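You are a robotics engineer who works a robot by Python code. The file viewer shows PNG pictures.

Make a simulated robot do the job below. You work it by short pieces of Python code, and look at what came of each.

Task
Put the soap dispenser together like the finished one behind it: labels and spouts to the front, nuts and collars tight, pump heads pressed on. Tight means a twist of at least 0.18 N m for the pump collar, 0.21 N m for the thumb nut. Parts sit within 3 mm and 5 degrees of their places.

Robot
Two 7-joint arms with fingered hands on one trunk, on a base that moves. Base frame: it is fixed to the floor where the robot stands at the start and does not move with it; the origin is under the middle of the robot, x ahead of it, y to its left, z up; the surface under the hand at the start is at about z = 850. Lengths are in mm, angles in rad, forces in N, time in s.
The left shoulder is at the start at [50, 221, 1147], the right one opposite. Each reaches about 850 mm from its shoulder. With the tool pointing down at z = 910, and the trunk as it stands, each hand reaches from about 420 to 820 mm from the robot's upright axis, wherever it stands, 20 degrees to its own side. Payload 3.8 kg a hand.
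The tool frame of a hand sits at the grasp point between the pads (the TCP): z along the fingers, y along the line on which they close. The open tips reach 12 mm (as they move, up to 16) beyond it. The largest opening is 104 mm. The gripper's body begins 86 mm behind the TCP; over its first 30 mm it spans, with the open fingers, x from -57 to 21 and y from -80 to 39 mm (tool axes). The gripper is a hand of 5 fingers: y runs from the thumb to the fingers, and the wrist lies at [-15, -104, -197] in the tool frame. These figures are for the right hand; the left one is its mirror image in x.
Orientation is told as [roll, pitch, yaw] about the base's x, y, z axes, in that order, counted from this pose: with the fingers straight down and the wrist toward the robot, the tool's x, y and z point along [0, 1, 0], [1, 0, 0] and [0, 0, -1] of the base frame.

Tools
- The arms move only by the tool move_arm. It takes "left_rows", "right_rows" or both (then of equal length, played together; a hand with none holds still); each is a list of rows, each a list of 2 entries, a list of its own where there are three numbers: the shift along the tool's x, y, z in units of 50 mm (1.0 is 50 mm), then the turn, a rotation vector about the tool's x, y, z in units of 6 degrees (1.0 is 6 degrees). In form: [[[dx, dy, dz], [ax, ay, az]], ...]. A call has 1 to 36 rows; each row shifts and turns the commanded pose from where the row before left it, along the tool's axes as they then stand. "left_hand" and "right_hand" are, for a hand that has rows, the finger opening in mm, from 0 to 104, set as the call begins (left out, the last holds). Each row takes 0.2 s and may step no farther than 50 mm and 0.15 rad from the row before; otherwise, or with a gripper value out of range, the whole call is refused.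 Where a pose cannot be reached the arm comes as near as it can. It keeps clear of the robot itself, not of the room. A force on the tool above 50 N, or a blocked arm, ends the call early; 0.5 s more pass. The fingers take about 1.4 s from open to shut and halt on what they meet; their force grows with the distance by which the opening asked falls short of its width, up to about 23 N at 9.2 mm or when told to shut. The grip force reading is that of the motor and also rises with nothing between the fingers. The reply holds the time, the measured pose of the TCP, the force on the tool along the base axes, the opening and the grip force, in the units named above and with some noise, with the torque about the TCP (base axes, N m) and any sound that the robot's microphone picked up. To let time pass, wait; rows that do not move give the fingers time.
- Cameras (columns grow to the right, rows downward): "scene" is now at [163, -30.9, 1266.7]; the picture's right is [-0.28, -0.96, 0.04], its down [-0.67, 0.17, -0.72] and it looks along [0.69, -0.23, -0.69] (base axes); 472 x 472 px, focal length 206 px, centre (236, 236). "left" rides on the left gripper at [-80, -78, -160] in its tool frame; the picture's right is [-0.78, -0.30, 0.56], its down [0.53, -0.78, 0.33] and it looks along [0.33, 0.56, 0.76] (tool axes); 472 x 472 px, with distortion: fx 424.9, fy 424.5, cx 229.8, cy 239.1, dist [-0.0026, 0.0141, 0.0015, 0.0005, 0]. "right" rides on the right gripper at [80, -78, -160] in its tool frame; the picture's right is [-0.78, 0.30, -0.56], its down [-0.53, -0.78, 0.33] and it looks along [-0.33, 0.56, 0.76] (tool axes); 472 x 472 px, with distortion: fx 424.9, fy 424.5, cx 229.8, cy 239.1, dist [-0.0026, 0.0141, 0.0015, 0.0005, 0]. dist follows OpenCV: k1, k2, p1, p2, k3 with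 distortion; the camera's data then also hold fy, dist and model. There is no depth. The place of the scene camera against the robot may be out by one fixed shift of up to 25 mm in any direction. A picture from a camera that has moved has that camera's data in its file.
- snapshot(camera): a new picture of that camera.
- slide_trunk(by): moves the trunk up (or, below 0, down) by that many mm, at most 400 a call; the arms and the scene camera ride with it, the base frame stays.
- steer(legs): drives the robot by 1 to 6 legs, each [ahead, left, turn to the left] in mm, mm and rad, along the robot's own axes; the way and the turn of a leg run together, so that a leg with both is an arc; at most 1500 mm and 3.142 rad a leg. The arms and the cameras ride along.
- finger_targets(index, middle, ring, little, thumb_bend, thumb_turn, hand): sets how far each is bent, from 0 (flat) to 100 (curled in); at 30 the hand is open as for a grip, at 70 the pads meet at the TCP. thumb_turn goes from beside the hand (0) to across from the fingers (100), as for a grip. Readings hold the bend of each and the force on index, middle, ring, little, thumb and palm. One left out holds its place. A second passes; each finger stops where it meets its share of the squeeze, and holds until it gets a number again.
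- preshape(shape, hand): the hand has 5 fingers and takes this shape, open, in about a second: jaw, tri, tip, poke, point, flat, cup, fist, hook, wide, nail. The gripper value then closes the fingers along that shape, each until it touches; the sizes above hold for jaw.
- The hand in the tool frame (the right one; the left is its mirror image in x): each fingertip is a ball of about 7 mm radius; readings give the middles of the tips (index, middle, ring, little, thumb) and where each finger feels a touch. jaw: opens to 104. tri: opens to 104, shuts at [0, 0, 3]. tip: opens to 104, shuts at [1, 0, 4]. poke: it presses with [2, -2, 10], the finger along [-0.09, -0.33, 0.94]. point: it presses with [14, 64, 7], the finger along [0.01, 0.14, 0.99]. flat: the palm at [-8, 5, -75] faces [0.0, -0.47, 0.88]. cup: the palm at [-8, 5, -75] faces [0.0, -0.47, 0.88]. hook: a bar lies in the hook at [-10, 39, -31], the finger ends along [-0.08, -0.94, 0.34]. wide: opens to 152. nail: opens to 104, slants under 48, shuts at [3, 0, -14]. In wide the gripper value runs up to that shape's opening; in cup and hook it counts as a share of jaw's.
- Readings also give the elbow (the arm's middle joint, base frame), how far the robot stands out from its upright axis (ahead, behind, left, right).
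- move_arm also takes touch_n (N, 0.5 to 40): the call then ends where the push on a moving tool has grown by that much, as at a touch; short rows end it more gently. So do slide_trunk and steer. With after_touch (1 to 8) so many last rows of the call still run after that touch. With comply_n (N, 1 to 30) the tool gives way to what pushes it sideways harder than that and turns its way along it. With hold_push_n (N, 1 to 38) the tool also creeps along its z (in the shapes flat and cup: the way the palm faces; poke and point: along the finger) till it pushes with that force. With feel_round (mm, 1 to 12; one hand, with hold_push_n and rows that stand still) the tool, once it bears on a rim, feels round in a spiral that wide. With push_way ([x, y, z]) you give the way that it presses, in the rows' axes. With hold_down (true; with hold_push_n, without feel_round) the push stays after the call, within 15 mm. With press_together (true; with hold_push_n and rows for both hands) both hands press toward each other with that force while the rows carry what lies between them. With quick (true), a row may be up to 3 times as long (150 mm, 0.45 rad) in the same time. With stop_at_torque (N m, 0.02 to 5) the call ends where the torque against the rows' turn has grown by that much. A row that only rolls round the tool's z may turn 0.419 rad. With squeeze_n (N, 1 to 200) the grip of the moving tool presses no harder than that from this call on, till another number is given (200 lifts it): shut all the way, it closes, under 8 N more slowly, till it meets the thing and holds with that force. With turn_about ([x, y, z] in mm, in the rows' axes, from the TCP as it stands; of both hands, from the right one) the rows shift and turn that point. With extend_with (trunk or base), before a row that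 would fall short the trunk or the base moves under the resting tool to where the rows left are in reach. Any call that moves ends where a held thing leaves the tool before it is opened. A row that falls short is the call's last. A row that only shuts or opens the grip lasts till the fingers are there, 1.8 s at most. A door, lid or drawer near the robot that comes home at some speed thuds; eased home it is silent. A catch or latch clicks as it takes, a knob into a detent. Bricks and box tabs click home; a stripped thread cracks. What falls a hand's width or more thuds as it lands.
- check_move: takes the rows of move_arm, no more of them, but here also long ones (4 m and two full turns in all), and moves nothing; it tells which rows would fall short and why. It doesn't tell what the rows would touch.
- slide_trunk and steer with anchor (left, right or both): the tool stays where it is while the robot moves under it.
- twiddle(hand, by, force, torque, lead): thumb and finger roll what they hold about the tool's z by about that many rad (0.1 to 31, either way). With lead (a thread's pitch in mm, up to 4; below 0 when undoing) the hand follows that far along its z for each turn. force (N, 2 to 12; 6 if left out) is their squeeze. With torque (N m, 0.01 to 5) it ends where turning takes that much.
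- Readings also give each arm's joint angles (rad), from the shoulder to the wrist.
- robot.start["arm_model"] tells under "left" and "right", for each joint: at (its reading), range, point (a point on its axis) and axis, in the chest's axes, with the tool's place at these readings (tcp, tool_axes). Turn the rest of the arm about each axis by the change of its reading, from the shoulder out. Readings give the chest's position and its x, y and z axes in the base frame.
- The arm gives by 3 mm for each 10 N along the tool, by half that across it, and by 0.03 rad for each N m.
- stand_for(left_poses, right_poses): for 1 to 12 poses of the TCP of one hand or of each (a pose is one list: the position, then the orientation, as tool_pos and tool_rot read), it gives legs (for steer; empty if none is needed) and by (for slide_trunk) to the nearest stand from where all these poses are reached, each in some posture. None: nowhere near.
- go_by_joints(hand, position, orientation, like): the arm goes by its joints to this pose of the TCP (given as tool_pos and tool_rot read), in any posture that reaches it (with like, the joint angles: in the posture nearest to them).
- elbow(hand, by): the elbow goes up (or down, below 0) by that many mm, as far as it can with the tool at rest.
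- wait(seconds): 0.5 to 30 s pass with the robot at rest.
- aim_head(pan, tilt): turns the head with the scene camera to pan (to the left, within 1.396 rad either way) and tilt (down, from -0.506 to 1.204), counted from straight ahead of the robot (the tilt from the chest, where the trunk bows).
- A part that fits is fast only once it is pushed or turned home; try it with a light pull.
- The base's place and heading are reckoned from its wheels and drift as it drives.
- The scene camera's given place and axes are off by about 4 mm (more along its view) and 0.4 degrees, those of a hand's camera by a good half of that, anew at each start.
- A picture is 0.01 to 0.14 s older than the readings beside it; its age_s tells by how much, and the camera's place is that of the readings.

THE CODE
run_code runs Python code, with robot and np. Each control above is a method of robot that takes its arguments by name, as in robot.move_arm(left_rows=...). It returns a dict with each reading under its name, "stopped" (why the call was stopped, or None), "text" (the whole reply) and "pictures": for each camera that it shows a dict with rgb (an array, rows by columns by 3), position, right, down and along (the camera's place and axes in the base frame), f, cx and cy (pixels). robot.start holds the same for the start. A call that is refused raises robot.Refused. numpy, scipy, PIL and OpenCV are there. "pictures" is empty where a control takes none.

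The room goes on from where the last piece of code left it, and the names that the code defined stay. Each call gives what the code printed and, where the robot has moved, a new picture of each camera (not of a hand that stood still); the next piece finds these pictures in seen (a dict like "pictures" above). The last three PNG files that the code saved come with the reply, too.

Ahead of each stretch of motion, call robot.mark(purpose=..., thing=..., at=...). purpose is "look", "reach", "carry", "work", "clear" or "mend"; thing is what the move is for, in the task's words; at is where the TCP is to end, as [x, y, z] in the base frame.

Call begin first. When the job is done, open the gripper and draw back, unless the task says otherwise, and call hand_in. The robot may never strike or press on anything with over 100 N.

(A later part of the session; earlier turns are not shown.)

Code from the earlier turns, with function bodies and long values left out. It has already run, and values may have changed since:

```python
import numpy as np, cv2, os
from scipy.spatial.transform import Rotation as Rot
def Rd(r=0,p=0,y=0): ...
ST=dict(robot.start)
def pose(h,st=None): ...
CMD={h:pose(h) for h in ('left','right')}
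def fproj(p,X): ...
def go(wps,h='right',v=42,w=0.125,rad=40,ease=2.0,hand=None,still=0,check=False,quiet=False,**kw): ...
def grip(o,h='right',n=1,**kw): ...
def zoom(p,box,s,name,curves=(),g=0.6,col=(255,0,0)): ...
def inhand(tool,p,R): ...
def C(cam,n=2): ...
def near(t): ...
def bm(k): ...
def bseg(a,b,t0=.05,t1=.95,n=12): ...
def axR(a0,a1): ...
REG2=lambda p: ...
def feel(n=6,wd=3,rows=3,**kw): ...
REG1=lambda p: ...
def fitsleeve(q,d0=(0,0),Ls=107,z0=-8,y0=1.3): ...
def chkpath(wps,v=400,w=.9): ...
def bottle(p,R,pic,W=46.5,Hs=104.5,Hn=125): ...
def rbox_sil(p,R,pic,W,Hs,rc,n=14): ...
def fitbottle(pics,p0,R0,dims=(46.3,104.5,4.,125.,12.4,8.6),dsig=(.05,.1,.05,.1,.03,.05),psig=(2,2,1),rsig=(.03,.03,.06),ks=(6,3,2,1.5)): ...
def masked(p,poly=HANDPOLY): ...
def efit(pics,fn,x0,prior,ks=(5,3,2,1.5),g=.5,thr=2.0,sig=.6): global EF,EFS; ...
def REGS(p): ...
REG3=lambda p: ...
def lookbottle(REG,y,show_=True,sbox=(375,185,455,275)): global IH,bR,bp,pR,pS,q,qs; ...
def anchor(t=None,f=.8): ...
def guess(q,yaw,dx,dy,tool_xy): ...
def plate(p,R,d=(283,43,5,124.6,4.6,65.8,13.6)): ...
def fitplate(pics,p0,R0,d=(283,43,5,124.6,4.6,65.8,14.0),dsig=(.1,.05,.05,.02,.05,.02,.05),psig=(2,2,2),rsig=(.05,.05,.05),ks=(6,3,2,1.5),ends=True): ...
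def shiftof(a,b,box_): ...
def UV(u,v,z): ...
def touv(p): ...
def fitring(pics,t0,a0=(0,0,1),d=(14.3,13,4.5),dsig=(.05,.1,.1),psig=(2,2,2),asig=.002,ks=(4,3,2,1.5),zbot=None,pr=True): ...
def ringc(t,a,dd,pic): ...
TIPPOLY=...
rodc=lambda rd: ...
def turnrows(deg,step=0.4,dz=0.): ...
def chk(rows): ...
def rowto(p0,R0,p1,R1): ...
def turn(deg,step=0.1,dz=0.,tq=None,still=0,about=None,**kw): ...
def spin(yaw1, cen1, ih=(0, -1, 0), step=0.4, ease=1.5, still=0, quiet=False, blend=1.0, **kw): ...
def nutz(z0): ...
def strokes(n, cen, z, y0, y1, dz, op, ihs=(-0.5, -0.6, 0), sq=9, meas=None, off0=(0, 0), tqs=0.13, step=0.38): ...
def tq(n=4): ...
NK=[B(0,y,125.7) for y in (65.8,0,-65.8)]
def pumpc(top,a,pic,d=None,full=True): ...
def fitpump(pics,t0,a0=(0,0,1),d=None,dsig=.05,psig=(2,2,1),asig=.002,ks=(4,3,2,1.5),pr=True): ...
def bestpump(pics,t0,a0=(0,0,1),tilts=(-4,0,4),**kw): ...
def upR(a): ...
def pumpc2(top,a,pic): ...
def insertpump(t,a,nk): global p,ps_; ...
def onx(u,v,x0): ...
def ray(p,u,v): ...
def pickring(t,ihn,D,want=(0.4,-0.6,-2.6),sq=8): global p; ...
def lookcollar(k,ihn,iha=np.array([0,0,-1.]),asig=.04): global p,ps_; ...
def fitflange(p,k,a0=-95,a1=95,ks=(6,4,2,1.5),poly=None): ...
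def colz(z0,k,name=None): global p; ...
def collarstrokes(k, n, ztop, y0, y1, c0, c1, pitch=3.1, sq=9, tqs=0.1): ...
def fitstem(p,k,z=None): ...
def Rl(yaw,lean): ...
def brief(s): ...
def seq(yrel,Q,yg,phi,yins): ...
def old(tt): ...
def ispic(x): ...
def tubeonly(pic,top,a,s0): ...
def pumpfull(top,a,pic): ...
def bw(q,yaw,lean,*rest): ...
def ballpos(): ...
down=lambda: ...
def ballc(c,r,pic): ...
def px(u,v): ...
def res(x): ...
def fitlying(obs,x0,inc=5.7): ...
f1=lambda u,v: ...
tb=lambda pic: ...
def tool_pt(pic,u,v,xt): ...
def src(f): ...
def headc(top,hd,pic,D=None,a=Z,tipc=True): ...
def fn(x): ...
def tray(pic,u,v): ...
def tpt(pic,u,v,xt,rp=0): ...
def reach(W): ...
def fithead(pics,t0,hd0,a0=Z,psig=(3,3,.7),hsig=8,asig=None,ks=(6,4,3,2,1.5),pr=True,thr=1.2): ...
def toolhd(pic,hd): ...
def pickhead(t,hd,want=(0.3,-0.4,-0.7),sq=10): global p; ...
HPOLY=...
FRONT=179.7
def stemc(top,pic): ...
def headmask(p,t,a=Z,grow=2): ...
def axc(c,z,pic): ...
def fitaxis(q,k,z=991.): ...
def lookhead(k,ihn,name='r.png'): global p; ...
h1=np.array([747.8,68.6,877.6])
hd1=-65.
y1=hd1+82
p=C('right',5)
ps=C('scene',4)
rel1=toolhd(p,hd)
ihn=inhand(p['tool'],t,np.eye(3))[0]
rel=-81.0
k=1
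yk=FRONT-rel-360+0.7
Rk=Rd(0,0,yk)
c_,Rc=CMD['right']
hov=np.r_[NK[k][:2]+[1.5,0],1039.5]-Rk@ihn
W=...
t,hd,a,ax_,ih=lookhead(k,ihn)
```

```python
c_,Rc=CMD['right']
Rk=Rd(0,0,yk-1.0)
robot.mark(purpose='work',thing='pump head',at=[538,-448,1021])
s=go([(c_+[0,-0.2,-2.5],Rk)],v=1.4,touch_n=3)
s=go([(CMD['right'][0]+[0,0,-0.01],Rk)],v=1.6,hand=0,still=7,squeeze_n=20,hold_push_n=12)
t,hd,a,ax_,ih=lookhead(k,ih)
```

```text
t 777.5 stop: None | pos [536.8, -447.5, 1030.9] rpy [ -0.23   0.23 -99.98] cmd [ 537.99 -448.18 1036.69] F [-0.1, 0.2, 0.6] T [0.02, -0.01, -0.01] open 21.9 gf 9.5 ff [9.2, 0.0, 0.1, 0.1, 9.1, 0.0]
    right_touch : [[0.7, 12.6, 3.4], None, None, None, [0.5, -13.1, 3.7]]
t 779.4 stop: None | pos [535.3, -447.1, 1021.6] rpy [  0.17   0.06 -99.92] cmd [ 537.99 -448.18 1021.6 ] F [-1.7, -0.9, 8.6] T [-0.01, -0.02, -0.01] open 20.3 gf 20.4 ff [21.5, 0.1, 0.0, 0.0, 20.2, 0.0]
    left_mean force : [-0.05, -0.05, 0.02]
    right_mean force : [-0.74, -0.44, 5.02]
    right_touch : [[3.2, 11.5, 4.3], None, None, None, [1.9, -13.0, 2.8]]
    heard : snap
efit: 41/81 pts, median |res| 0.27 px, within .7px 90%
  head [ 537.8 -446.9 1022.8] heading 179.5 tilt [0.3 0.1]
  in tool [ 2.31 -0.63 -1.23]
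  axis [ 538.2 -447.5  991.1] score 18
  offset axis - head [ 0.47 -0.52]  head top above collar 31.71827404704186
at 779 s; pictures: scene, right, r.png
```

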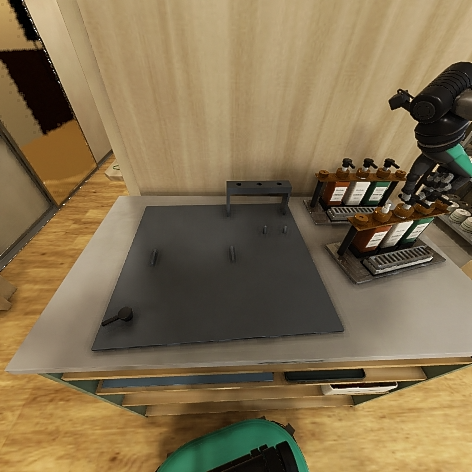

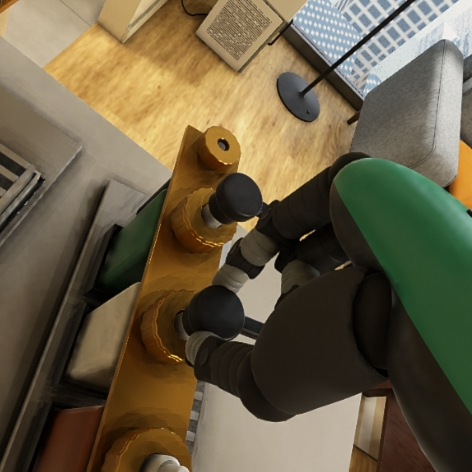

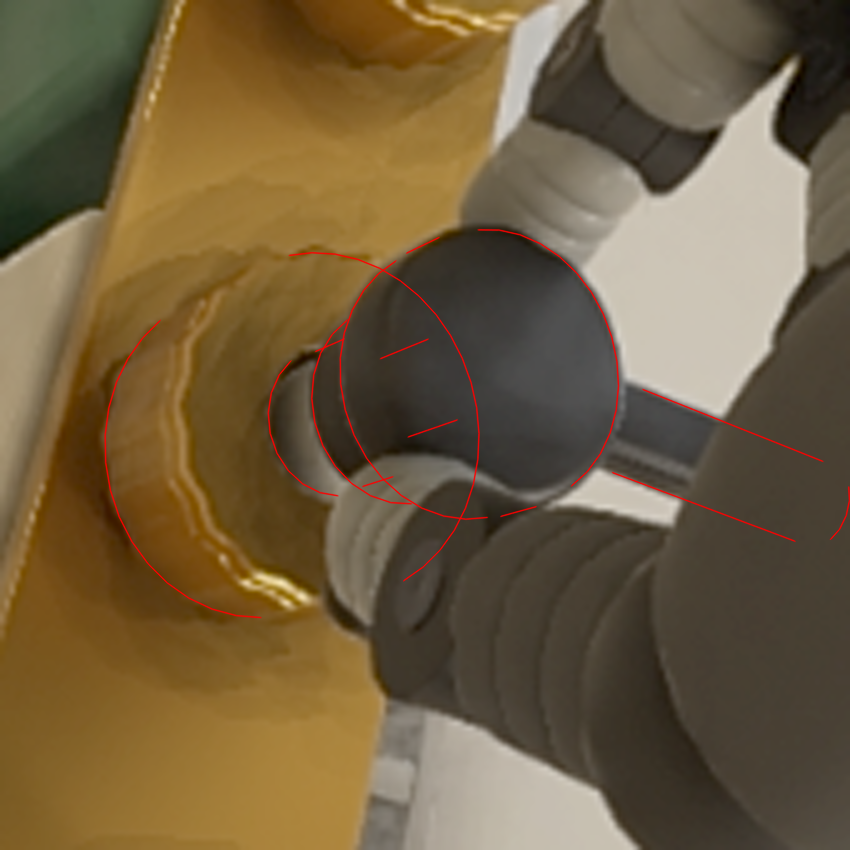

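```python
c_,Rc=CMD['right']
h3=np.array([500,208.5,878.]); hd3=107.; y3=hd3-90+6
W=[(c_+[0,2,45],Rc),(np.array([575,-250,1075.]),Rd(0,0,-55)),(np.array([545,70,1000.]),Rd(0,0,5)),(np.array([503,200,940.]),Rd(0,0,y3-2)),(h3+[0,0,25],Rd(0,0,y3))]
ok=chkpath(W+[(h3,Rd(0,0,y3))]); print(ok)
assert ok.startswith('every')
robot.mark(purpose='clear',thing='pump head',at=[float(v) for v in c_+[0,0,45]])
r=grip(38,n=1)
robot.mark(purpose='reach',thing='pump head',at=[500,208,877])
s=go(W,v=36,w=0.125,rad=30)
p=C('right',5)
t,hd,a=fithead([masked(p,TIPPOLY)],h3,hd3,psig=(5,5,.7),ks=(10,6,4,3,2,1.5))
print(inhand(p['tool'],t,np.eye(3))[0],toolhd(p,hd))
zoom(p,(100,230,300,430),4.5,'r.png',g=0.45,curves=headc(t,hd,p))
```

```text
every row is in reach
t 781.7 stop: None | pos [536.3, -448.9, 1020.5] rpy [  0.17   0.06 -99.92] cmd [ 537.99 -448.18 1021.6 ] F [0.7, 1.0, 0.4] T [-0.01, -0.01, 0.0] open 39.0 gf 0.0 ff [0.0, 0.1, 0.1, 0.0, 0.0, 0.0]
    left_mean force : [0.17, 0.07, 0.05]
    right_mean force : [-0.29, -0.11, 0.41]
    tips [[0.4, 25.7, 4.4], [-9.7, -4.1, -48.5], [-25.1, -6.9, -56.1], [-36.7, -8.1, -63.3], [-0.1, -27.9, 2.9]]
t 786.9 stop: None | pos [505.3, 210.1, 896.5] rpy [ 0.46  0.29 22.4 ] cmd [500.  208.5 903. ] F [0.5, -0.1, 0.2] T [0.0, -0.05, 0.01] open 39.0 gf 0.1 ff [0.0, 0.0, 0.0, 0.0, 0.1, 0.0]
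efit: 65/81 pts, median |res| 0.29 px, within .7px 77%
  head [499.  208.1 878.1] heading 106.8 tilt [0. 0.]
[ 0.6  -6.55 19.09] 84.4118905785212
at 787 s; pictures: scene, right, r.png
```

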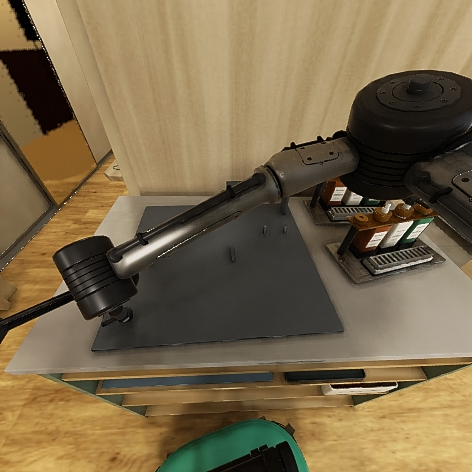

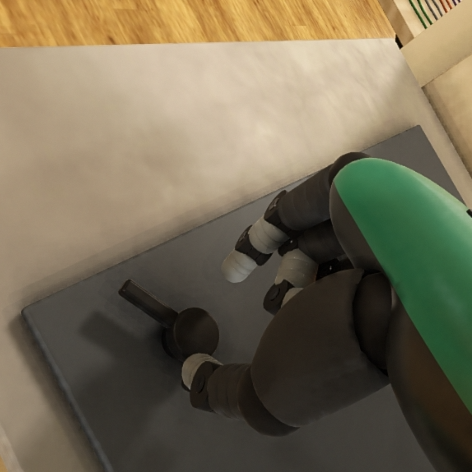

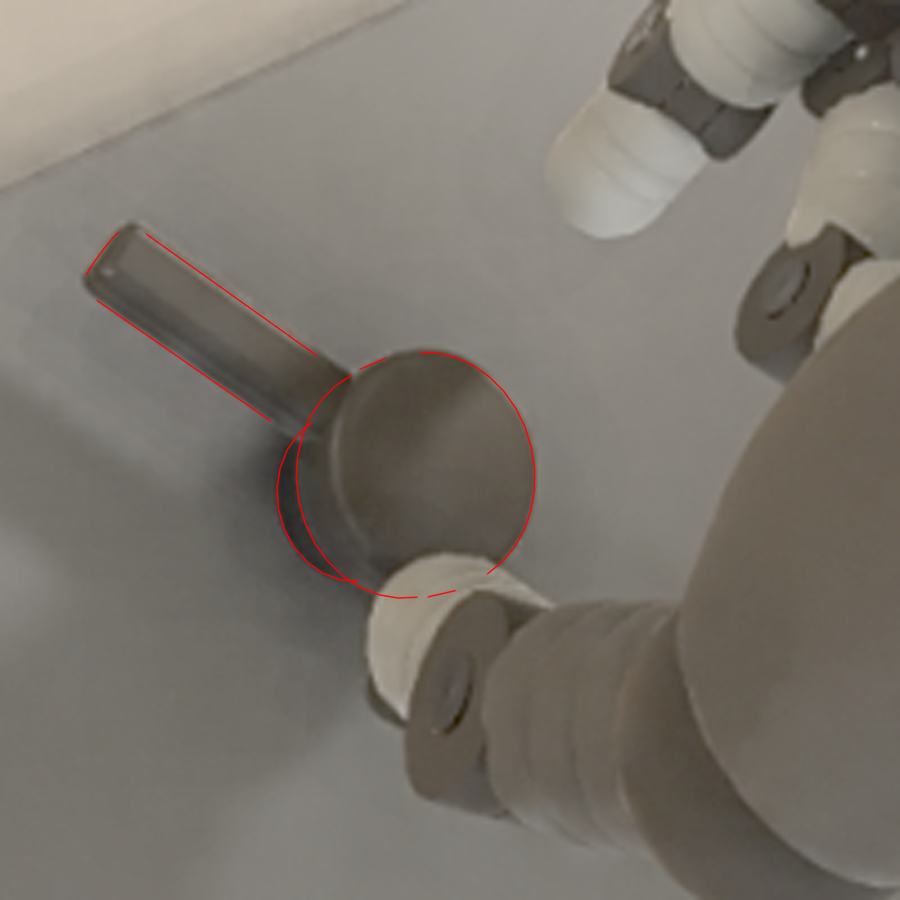

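```python
t,hd=pickhead(t,hd)
t,hd,a=fithead([masked(p,HPOLY)],t,hd,psig=(2,2,.4),hsig=2.5)
ihn=inhand(p['tool'],t,np.eye(3))[0]; rel=toolhd(p,hd); print(ihn,rel)
zoom(p,(110,230,290,390),5,'r.png',g=0.45,curves=headc(t,hd,p))
print(CMD['right'][0]-pose('right')[0])
```

```text
t 788.3 stop: None | pos [499.6, 208.3, 878.2] rpy [ 0.46  0.17 22.29] cmd [494.22 206.37 883.21] F [-0.4, 0.6, -0.3] T [-0.03, 0.03, -0.01] open 39.0 gf 0.1 ff [0.0, 0.0, 0.1, 0.0, 0.1, 0.0]
efit: 74/81 pts, median |res| 0.45 px, within .7px 70%
  head [500.1 208.6 878.2] heading 107.0 tilt [ 0. -0.]
before shutting [0.08 0.77 0.04] 84.71151384439469
t 789.8 stop: None | pos [500.3, 207.8, 878.1] rpy [ 0.46  0.17 22.29] cmd [495.3  206.83 883.2 ] F [-0.3, 0.6, -0.5] T [-0.03, 0.01, -0.01] open 20.6 gf 9.9 ff [9.1, 0.0, 0.0, 0.1, 9.2, 0.0]
    left_mean force : [-0.08, 0.09, 0.1]
    right_mean force : [0.05, -0.05, 0.25]
    right_touch : [[0.7, 11.0, 3.4], None, None, None, [1.3, -14.3, 2.8]]
efit: 65/81 pts, median |res| 0.50 px, within .7px 66%
  head [498.6 208.1 878.5] heading 105.9 tilt [ 0. -0.]
[ 0.42 -1.56  0.34] 83.58937815620936
[-5.   -0.97  5.1 ]
at 790 s; pictures: scene, right, r.png
```

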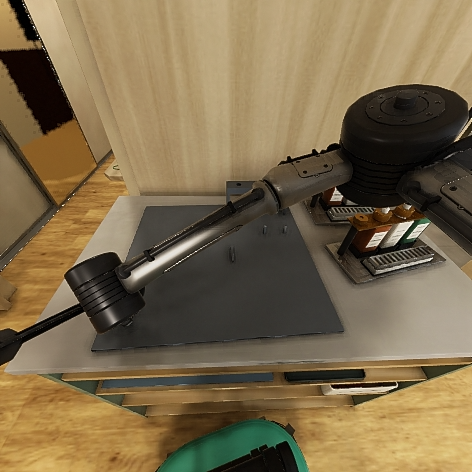

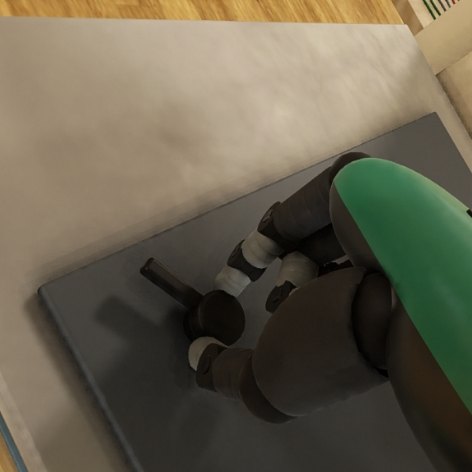

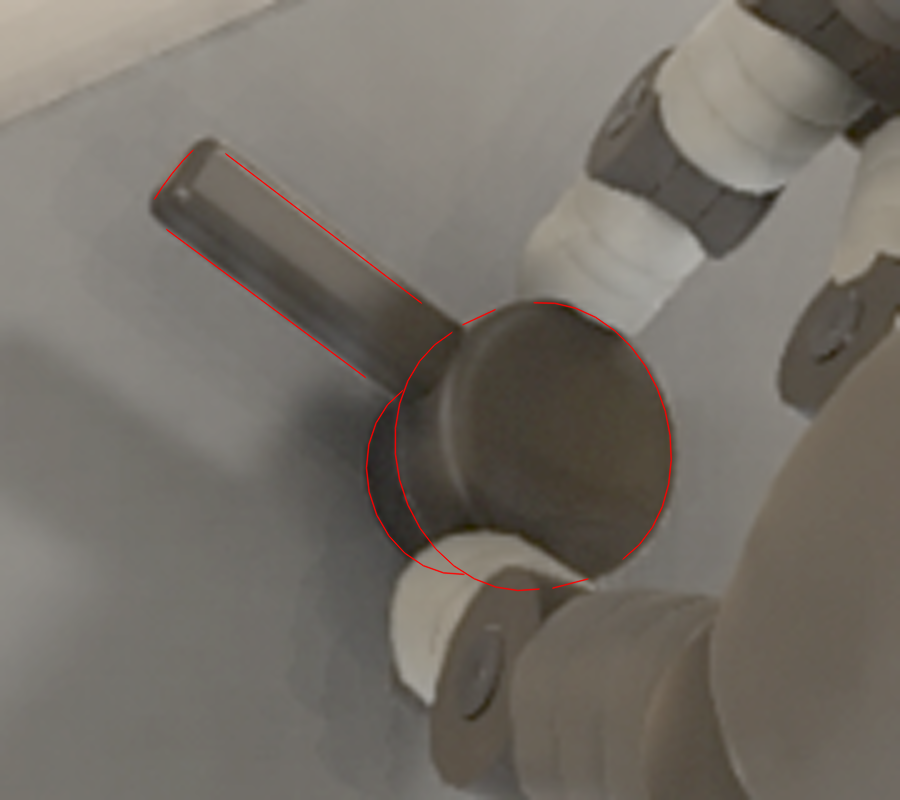

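```python
CMD['right']=pose('right')
k=0; yk=FRONT-84.0; Rk=Rd(0,0,yk)
c_,Rc=CMD['right']
hov=np.r_[NK[k][:2],1041]-Rk@ihn
W=[(c_+[3,-8,65],Rc),(np.array([530,-20,1030.]),Rd(0,0,45)),(np.array([535,-280,1072.]),Rd(0,0,84)),(hov+[0,10,22],Rd(0,0,yk-2)),(hov,Rk)]
ok=chkpath(W+[(hov-[0,0,20],Rk)]); print(yk,ok); assert ok.startswith('every')
robot.mark(purpose='carry',thing='pump head',at=[float(v) for v in hov-[0,0,18]])
s=go(W,v=34,w=0.125,rad=30)
t,hd,a,ax_,ih=lookhead(k,ihn)
```

```text
95.69999999999999 every row is in reach
t 795.0 stop: None | pos [536.3, -379.1, 1045.7] rpy [ 0.06  0.34 95.57] cmd [ 537.79 -379.24 1041.34] F [-1.0, 0.9, 0.2] T [-0.01, -0.04, 0.01] open 20.1 gf 10.0 ff [9.5, 0.0, 0.0, 0.0, 9.6, 0.0]
    right_touch : [[0.1, 11.8, 3.4], None, None, None, [1.4, -14.3, 3.0]]
efit: 61/81 pts, median |res| 0.27 px, within .7px 89%
  head [ 537.2 -381.3 1046.3] heading 176.7 tilt [-0.5  0.2]
  in tool [ 0.03 -1.88 -0.56]
  axis [ 536.5 -383.1  991.1] score 44
  offset axis - head [-0.76 -1.78]  head top above collar 55.164620816398724
at 795 s; pictures: scene, right, r.png
```

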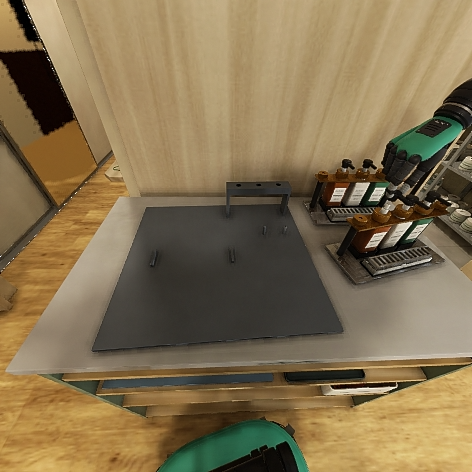

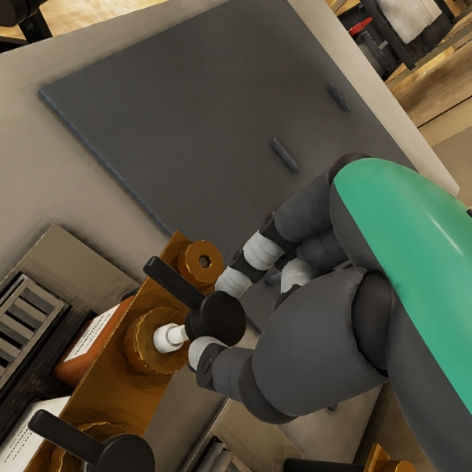

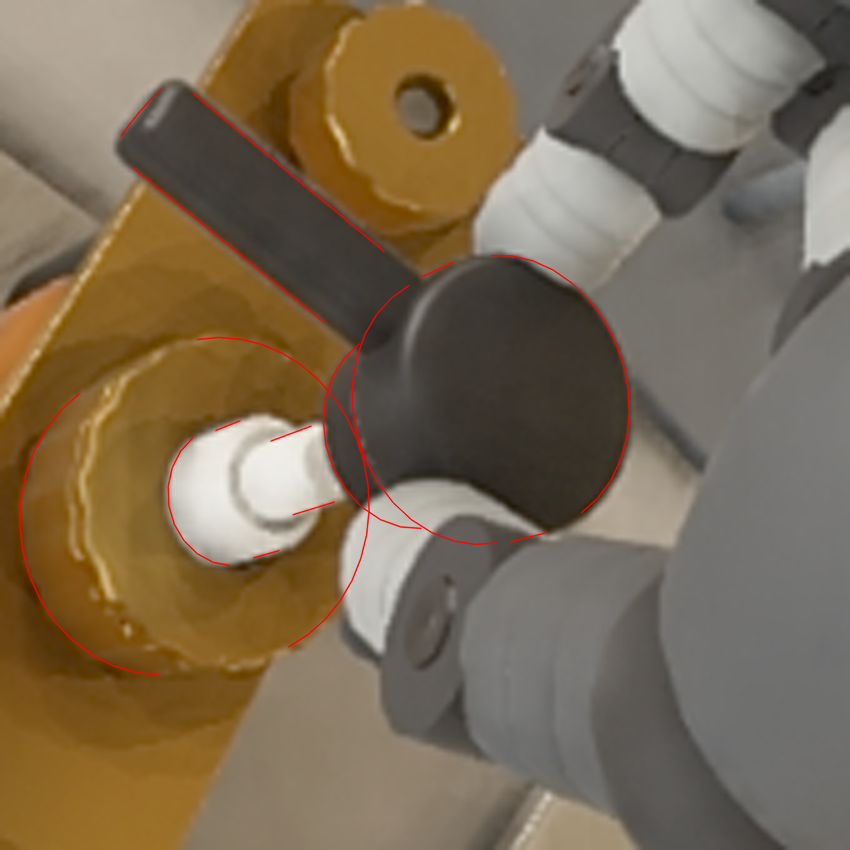

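```python
tw,hw,aw=fithead([masked(p,HPOLY)],np.r_[NK[1][:2]+[-1,-2],1022.5],FRONT,psig=(2,2,.5),hsig=5)
t2,hd2_,a2=fithead([masked(p,HPOLY)],t,hd,psig=(2,2,.5),hsig=5)
zoom(p,(0,220,260,472),3.5,'a.png',g=0.6,curves=headc(tw,hw,p)+headc(t2,hd2_,p))
c_,Rc=CMD['right']
dy_=FRONT-0.5*(hd+hd2_); print(dy_)
Rk=Rd(0,0,yk+dy_)
d=np.array([-0.8,-1.8,0])
cen=c_+Rc@ih+d
robot.mark(purpose='work',thing='pump head',at=[536,-381,1022])
s=go([(cen-Rk@ih+[0,0,-5],Rk,2),(cen-Rk@ih+[0,0,-11.5],Rk)],v=3,touch_n=3)
t,hd,a,ax_,ih=lookhead(k,ih)
```

```text
efit: 50/81 pts, median |res| 0.45 px, within .7px 70%
  head [ 536.5 -448.6 1022.9] heading 179.5 tilt [-0.  0.]
efit: 61/81 pts, median |res| 0.24 px, within .7px 92%
  head [ 537.  -381.8 1047. ] heading 176.7 tilt [-0.  0.]
3.0166210594668144
t 796.3 stop: None | pos [537.3, -379.9, 1034.5] rpy [ 0.06  0.29 98.72] cmd [ 536.89 -381.05 1029.84] F [0.3, 0.1, -0.4] T [-0.03, 0.05, 0.01] open 20.1 gf 9.7 ff [9.5, 0.0, 0.0, 0.0, 9.6, 0.0]
    right_touch : [[0.2, 11.9, 3.4], None, None, None, [0.2, -14.6, 2.5]]
efit: 66/81 pts, median |res| 0.26 px, within .7px 85%
  head [ 537.4 -382.4 1035.6] heading 179.9 tilt [ 0.2 -0.1]
  in tool [ 0.12 -2.26 -1.07]
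  axis [ 537.5 -382.   991. ] score 29
  offset axis - head [0.17 0.44]  head top above collar 44.6319430509576
at 796 s; pictures: scene, right, a.png, r.png
```

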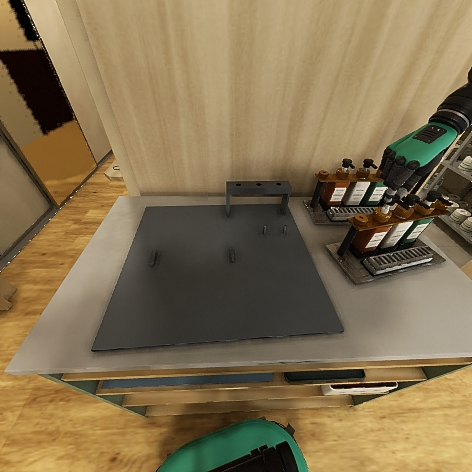

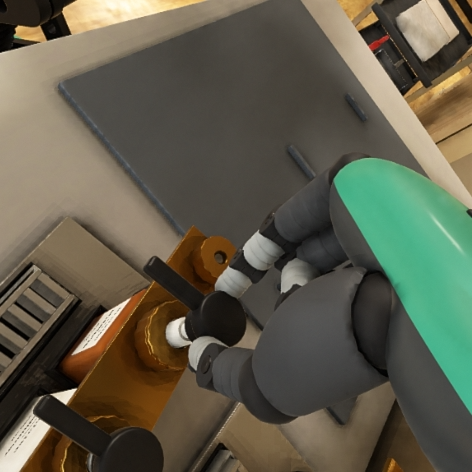

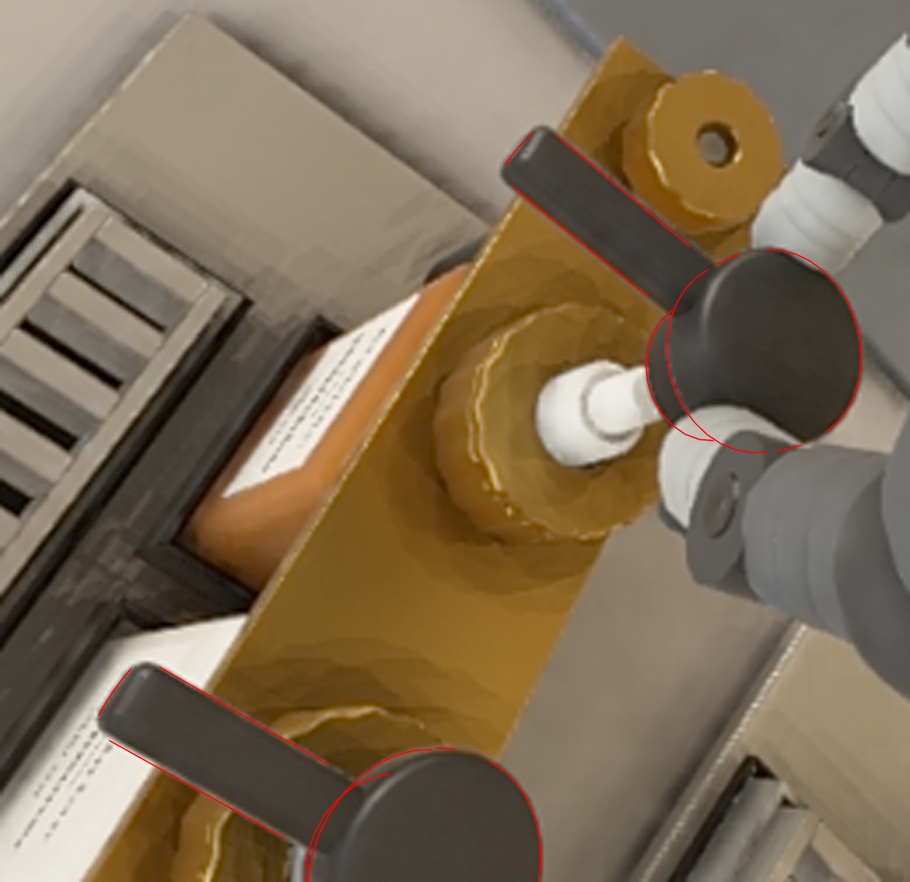

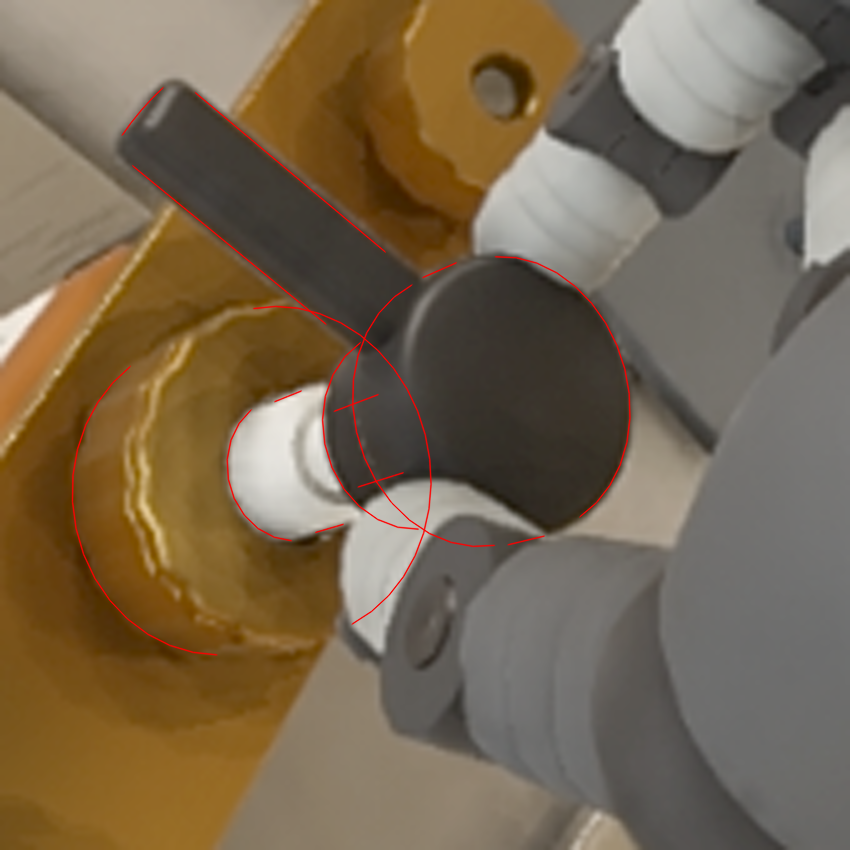

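```python
c_,Rc=CMD['right']
s=go([(c_+[0,0.1,-4.2],Rc)],v=1.5,touch_n=3)
s=go([(CMD['right'][0]+[0,0,-0.01],Rc)],v=1.6,hand=0,still=7,squeeze_n=20,hold_push_n=12)
t,hd,a,ax_,ih=lookhead(k,ih)
```

```text
t 797.5 stop: None | pos [537.0, -379.7, 1031.1] rpy [ 0.11  0.29 98.72] cmd [ 536.89 -380.95 1025.64] F [-0.6, -0.2, 2.9] T [-0.01, -0.04, 0.01] open 20.3 gf 10.0 ff [9.6, 0.1, 0.0, 0.0, 10.2, 0.0]
    right_touch : [[-0.1, 11.2, 3.6], None, None, None, [1.6, -15.3, 3.2]]
t 799.3 stop: None | pos [537.5, -378.8, 1021.8] rpy [-0.06  0.29 98.72] cmd [ 536.89 -380.95 1021.8 ] F [-1.5, -1.4, 7.2] T [0.0, 0.01, 0.01] open 18.5 gf 20.2 ff [19.6, 0.1, 0.1, 0.0, 20.2, 0.0]
    left_mean force : [0.18, 0.22, -0.01]
    right_mean force : [-0.91, -0.75, 5.8]
    right_touch : [[1.1, 10.6, 4.2], None, None, None, [1.0, -14.8, 2.8]]
    heard : snap
efit: 65/81 pts, median |res| 0.34 px, within .7px 82%
  head [ 537.8 -382.1 1023.8] heading 182.4 tilt [0.7 0. ]
  in tool [ 0.15 -2.73 -1.66]
  axis [ 538.1 -381.8  991. ] score 20
  offset axis - head [0.48 0.33]  head top above collar 32.82347831858465
at 799 s; pictures: scene, right, r.png
```

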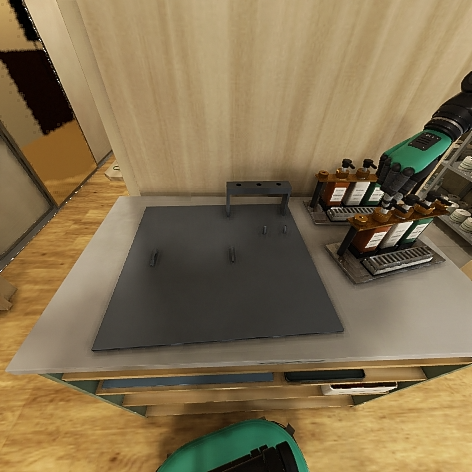

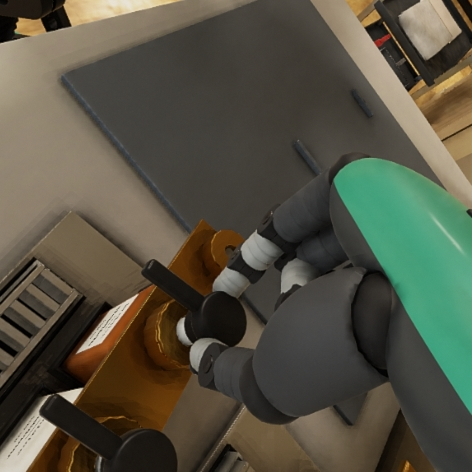

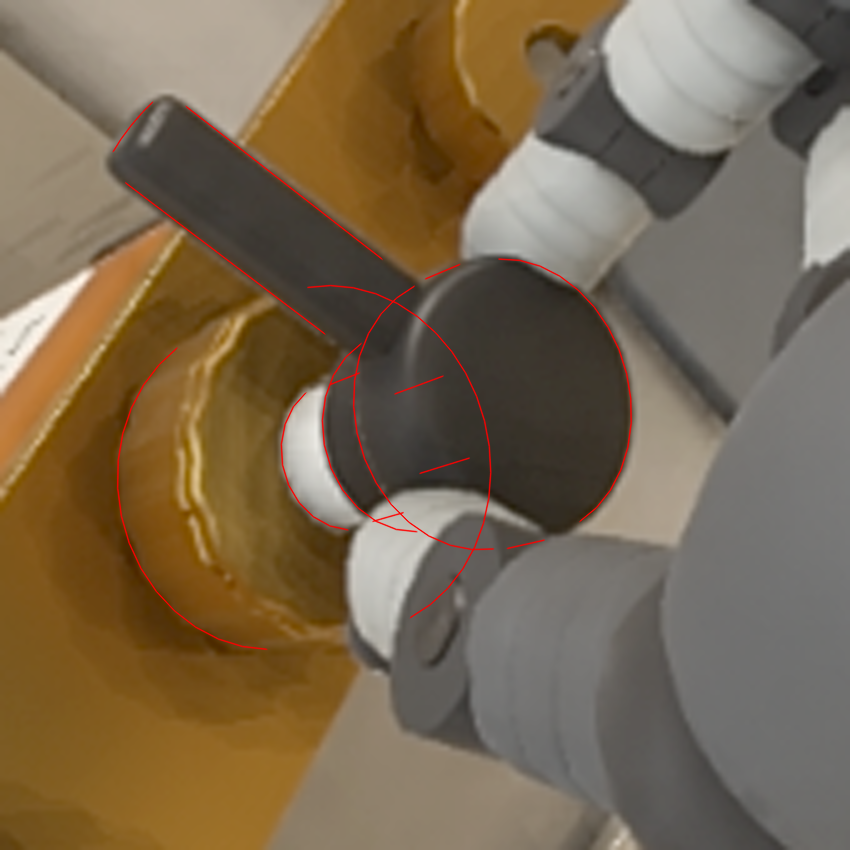

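```python
c_,Rc=CMD['right']
R2=Rc@Rot.from_euler('z',2.6,degrees=True).as_matrix()
ihc=np.array([0.15,-2.5,0])
s=go([(c_+Rc@ihc-R2@ihc+[0,0,-0.01],R2)],v=1.6,w=0.02,still=4,hold_push_n=13)
t,hd,a,ax_,ih=lookhead(k,ih)
tw,hw,aw=fithead([masked(p,HPOLY)],np.r_[NK[1][:2]+[0,-1],1022.5],FRONT,psig=(2,2,.7),hsig=5)
```

```text
t 801.3 stop: None | pos [537.4, -379.0, 1021.2] rpy [-0.69  0.29 96.49] cmd [ 537.01 -380.94 1021.2 ] F [-1.1, -1.0, 12.6] T [-0.04, 0.02, 0.02] open 18.5 gf 19.5 ff [20.2, 0.1, 0.0, 0.1, 20.9, 0.0]
    left_mean force : [-0.14, 0.02, 0.08]
    right_mean force : [-0.67, -0.7, 12.39]
    right_touch : [[1.7, 10.2, 3.8], None, None, None, [1.5, -14.4, 3.0]]
efit: 63/81 pts, median |res| 0.29 px, within .7px 86%
  head [ 536.8 -382.6 1023.6] heading 179.2 tilt [ 0.1 -0.4]
  in tool [ 0.72 -2.8  -2.3 ]
  axis [ 537.5 -382.1  990.9] score 20
  offset axis - head [0.78 0.4 ]  head top above collar 32.666093836661275
efit: 50/81 pts, median |res| 0.65 px, within .7px 60%
  head [ 537.3 -448.  1023.2] heading 179.8 tilt [ 0. -0.]
at 801 s; pictures: scene, r.png
```

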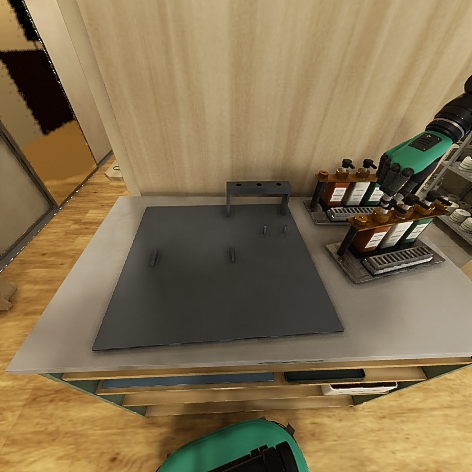

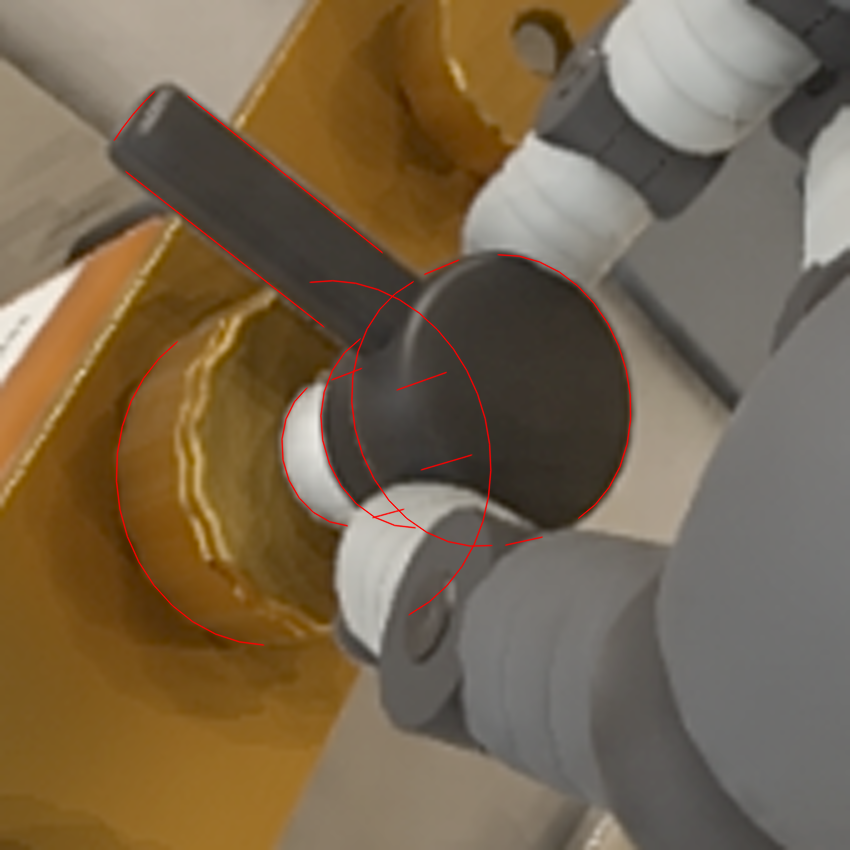

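```python
robot.mark(purpose='clear',thing='pump head',at=[520,-330,1110])
r=grip(38,n=1)
p=C('right',6)
t,hd,a=fithead([masked(p,TIPPOLY)],t,hd,psig=(2,2,.7),hsig=5)
tw,hw,aw=fithead([masked(p,TIPPOLY)],tw,FRONT,psig=(2,2,.7),hsig=5)
zoom(p,(0,220,280,472),3.5,'a.png',g=0.6,curves=headc(tw,hw,p)+headc(t,hd,p))
```

```text
t 803.8 stop: None | pos [536.6, -379.3, 1021.1] rpy [-0.69  0.29 96.49] cmd [ 537.01 -380.94 1021.2 ] F [0.4, -0.3, -0.8] T [0.0, 0.01, -0.01] open 38.3 gf 0.0 ff [0.1, 0.0, 0.0, 0.1, 0.1, 0.0]
    left_mean force : [0.1, 0.07, -0.07]
    right_mean force : [-0.4, 0.25, 0.63]
    tips [[0.5, 26.0, 3.8], [-8.4, -3.9, -47.9], [-25.0, -5.7, -57.1], [-36.7, -7.3, -62.6], [-0.3, -27.9, 3.1]]
efit: 75/81 pts, median |res| 0.25 px, within .7px 84%
  head [ 536.2 -382.8 1024.2] heading 177.4 tilt [0. 0.]
efit: 47/81 pts, median |res| 0.52 px, within .7px 74%
  head [ 536.9 -447.7 1023.3] heading 179.6 tilt [ 0. -0.]
at 804 s; pictures: scene, right, a.png
```

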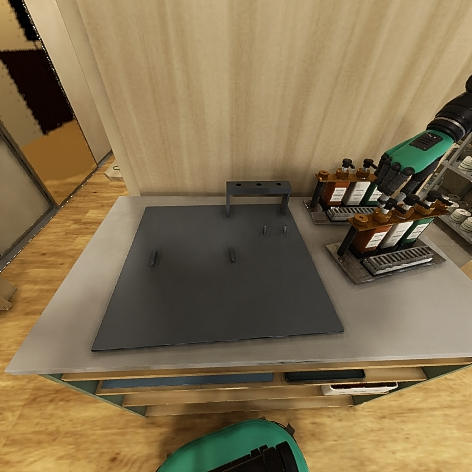

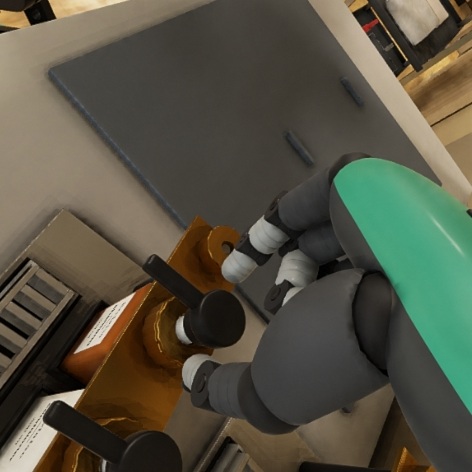

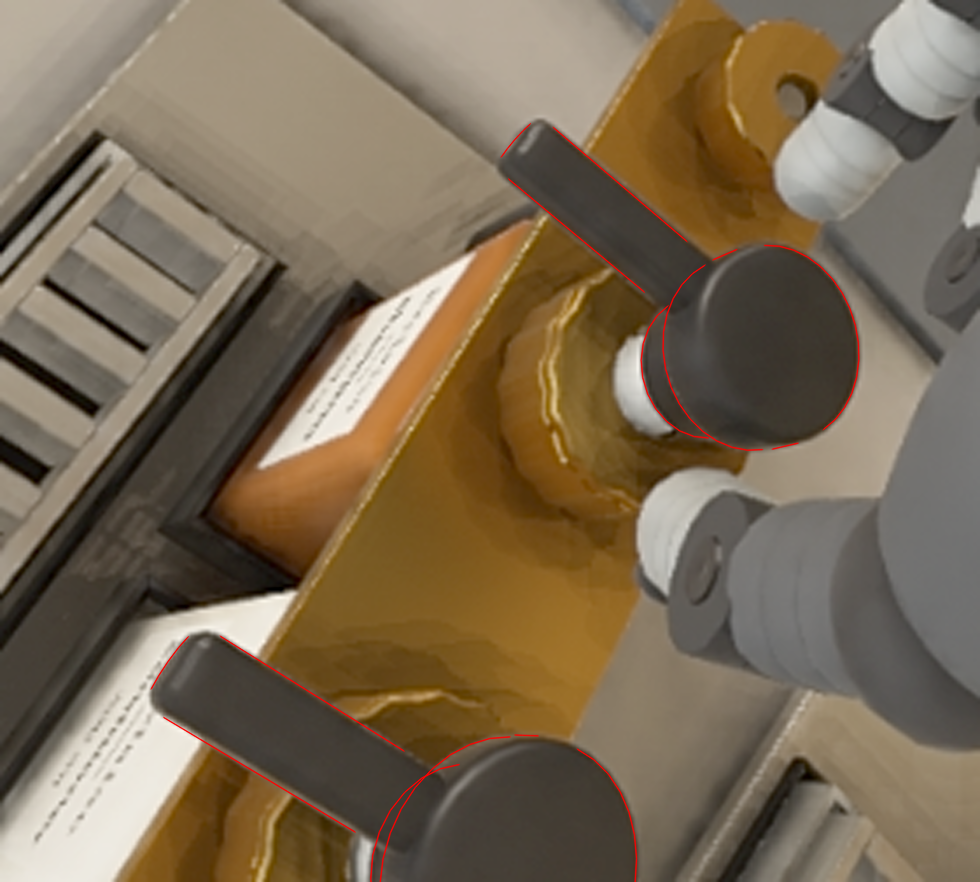

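```python
c_,Rc=CMD['right']
tp,tR=p['tool']
def fake(P_,R_):
    q=dict(p); 
    q['position']=P_+R_@(tR.T@(p['position']-tp))
    for kk in ('right','down','along'): q[kk]=R_@(tR.T@p[kk])
    return q
pts=np.array([np.r_[n[:2],1023] for n in NK]+[np.r_[n[0]-41,n[1],1018] for n in NK]+[[537,-325,980],[537,-568,980],[450,-370,870],[450,-525,870]])
for P_,y in (([440,-520,1130],60),([420,-520,1130],70),([400,-500,1120],75),([400,-520,1140],60),([380,-520,1130],60),([420,-560,1140],80)):
    R_=Rd(0,0,y); q=fake(np.array(P_,float),R_); uv=fproj(q,pts)
    hid=[cv2.pointPolygonTest(TIPPOLY.astype(np.float32),(float(u),float(v)),False)>=0 or not(0<u<472 and 0<v<472) for u,v in uv]
    print(P_,y,np.round(uv[:6]).astype(int).tolist(),np.array(hid).astype(int),chkpath([(c_+[0,0,55],Rc),(np.array(P_,float),R_)])[:60])
```

```text
[440, -520, 1130] 60 [[228, 177], [238, 248], [250, 328], [184, 172], [192, 247], [201, 332]] [0 1 0 0 0 0 0 1 0 0] every row is in reach
[420, -520, 1130] 70 [[269, 206], [271, 274], [273, 353], [229, 196], [228, 266], [227, 349]] [1 1 1 0 0 0 0 1 0 0] right hand would fall short: row 2 (row 2: joint 1, 6 at its
[400, -500, 1120] 75 [[303, 243], [303, 313], [302, 397], [264, 230], [260, 302], [255, 389]] [1 1 1 1 0 1 1 1 0 0] right hand would fall short: row 2 (row 2: joint 6 at its en
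[400, -520, 1140] 60 [[257, 188], [268, 254], [280, 328], [218, 184], [227, 254], [238, 332]] [1 1 1 0 1 0 0 1 0 0] every row is in reach
[380, -520, 1130] 60 [[280, 187], [292, 252], [305, 325], [242, 183], [253, 251], [265, 328]] [1 1 1 0 1 1 0 1 0 0] every row is in reach
[420, -560, 1140] 80 [[286, 203], [279, 262], [271, 332], [250, 187], [239, 247], [227, 318]] [1 1 1 0 1 0 0 1 0 0] right hand would fall short: row 2 (row 2: joint 3, 6 at its
at 804 s; pictures: scene
```

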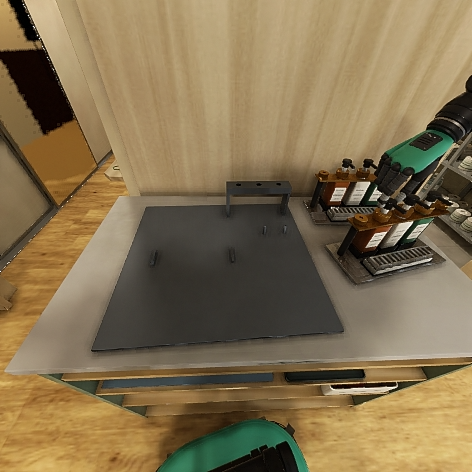

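```python
P_=np.array([472,-520,1150.]); R_=Rd(0,0,58)
q=fake(P_,R_); uv=fproj(q,pts); print(np.round(uv).astype(int).tolist())
W=[(c_+[0,0,62],Rc),(P_,R_)]
ok=chkpath(W); print(ok); assert ok.startswith('every')
robot.mark(purpose='clear',thing='pump head',at=[float(v) for v in P_])
s=go(W,v=26,w=0.11,rad=25)
p=C('right',8); ps=C('scene',6)
cur=[]
for k in range(3):
    t,hd,a=fithead([masked(p,TIPPOLY)],np.r_[NK[k][:2],1022.8],FRONT,psig=(3,3,.7),hsig=6,ks=(5,3,2,1.5)); cur+=headc(t,hd,p)
zoom(p,(40,110,300,400),3.5,'a.png',g=0.7,curves=cur)
zoom(ps,(295,145,472,295),6,'s.png',g=0.7)
```

```text
[[180, 178], [190, 251], [201, 332], [133, 175], [140, 251], [149, 338], [151, 146], [184, 410], [33, 224], [37, 382]]
every row is in reach
t 806.6 stop: None | pos [472.5, -519.5, 1143.5] rpy [-0.29  0.11 58.04] cmd [ 472. -520. 1150.] F [-0.4, 0.8, -1.4] T [-0.02, -0.01, -0.01] open 38.3 gf 0.0 ff [0.1, 0.0, 0.1, 0.0, 0.0, 0.0]
efit: 78/81 pts, median |res| 0.21 px, within .7px 97%
  head [ 536.  -381.8 1022.6] heading 177.4 tilt [-0.  0.]
efit: 75/81 pts, median |res| 0.26 px, within .7px 79%
  head [ 536.7 -447.3 1022.6] heading 178.9 tilt [0. 0.]
efit: 75/81 pts, median |res| 0.21 px, within .7px 83%
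  head [ 535.8 -513.1 1022.8] heading 180.1 tilt [-0.  0.]
at 807 s; pictures: scene, right, a.png, s.png
```

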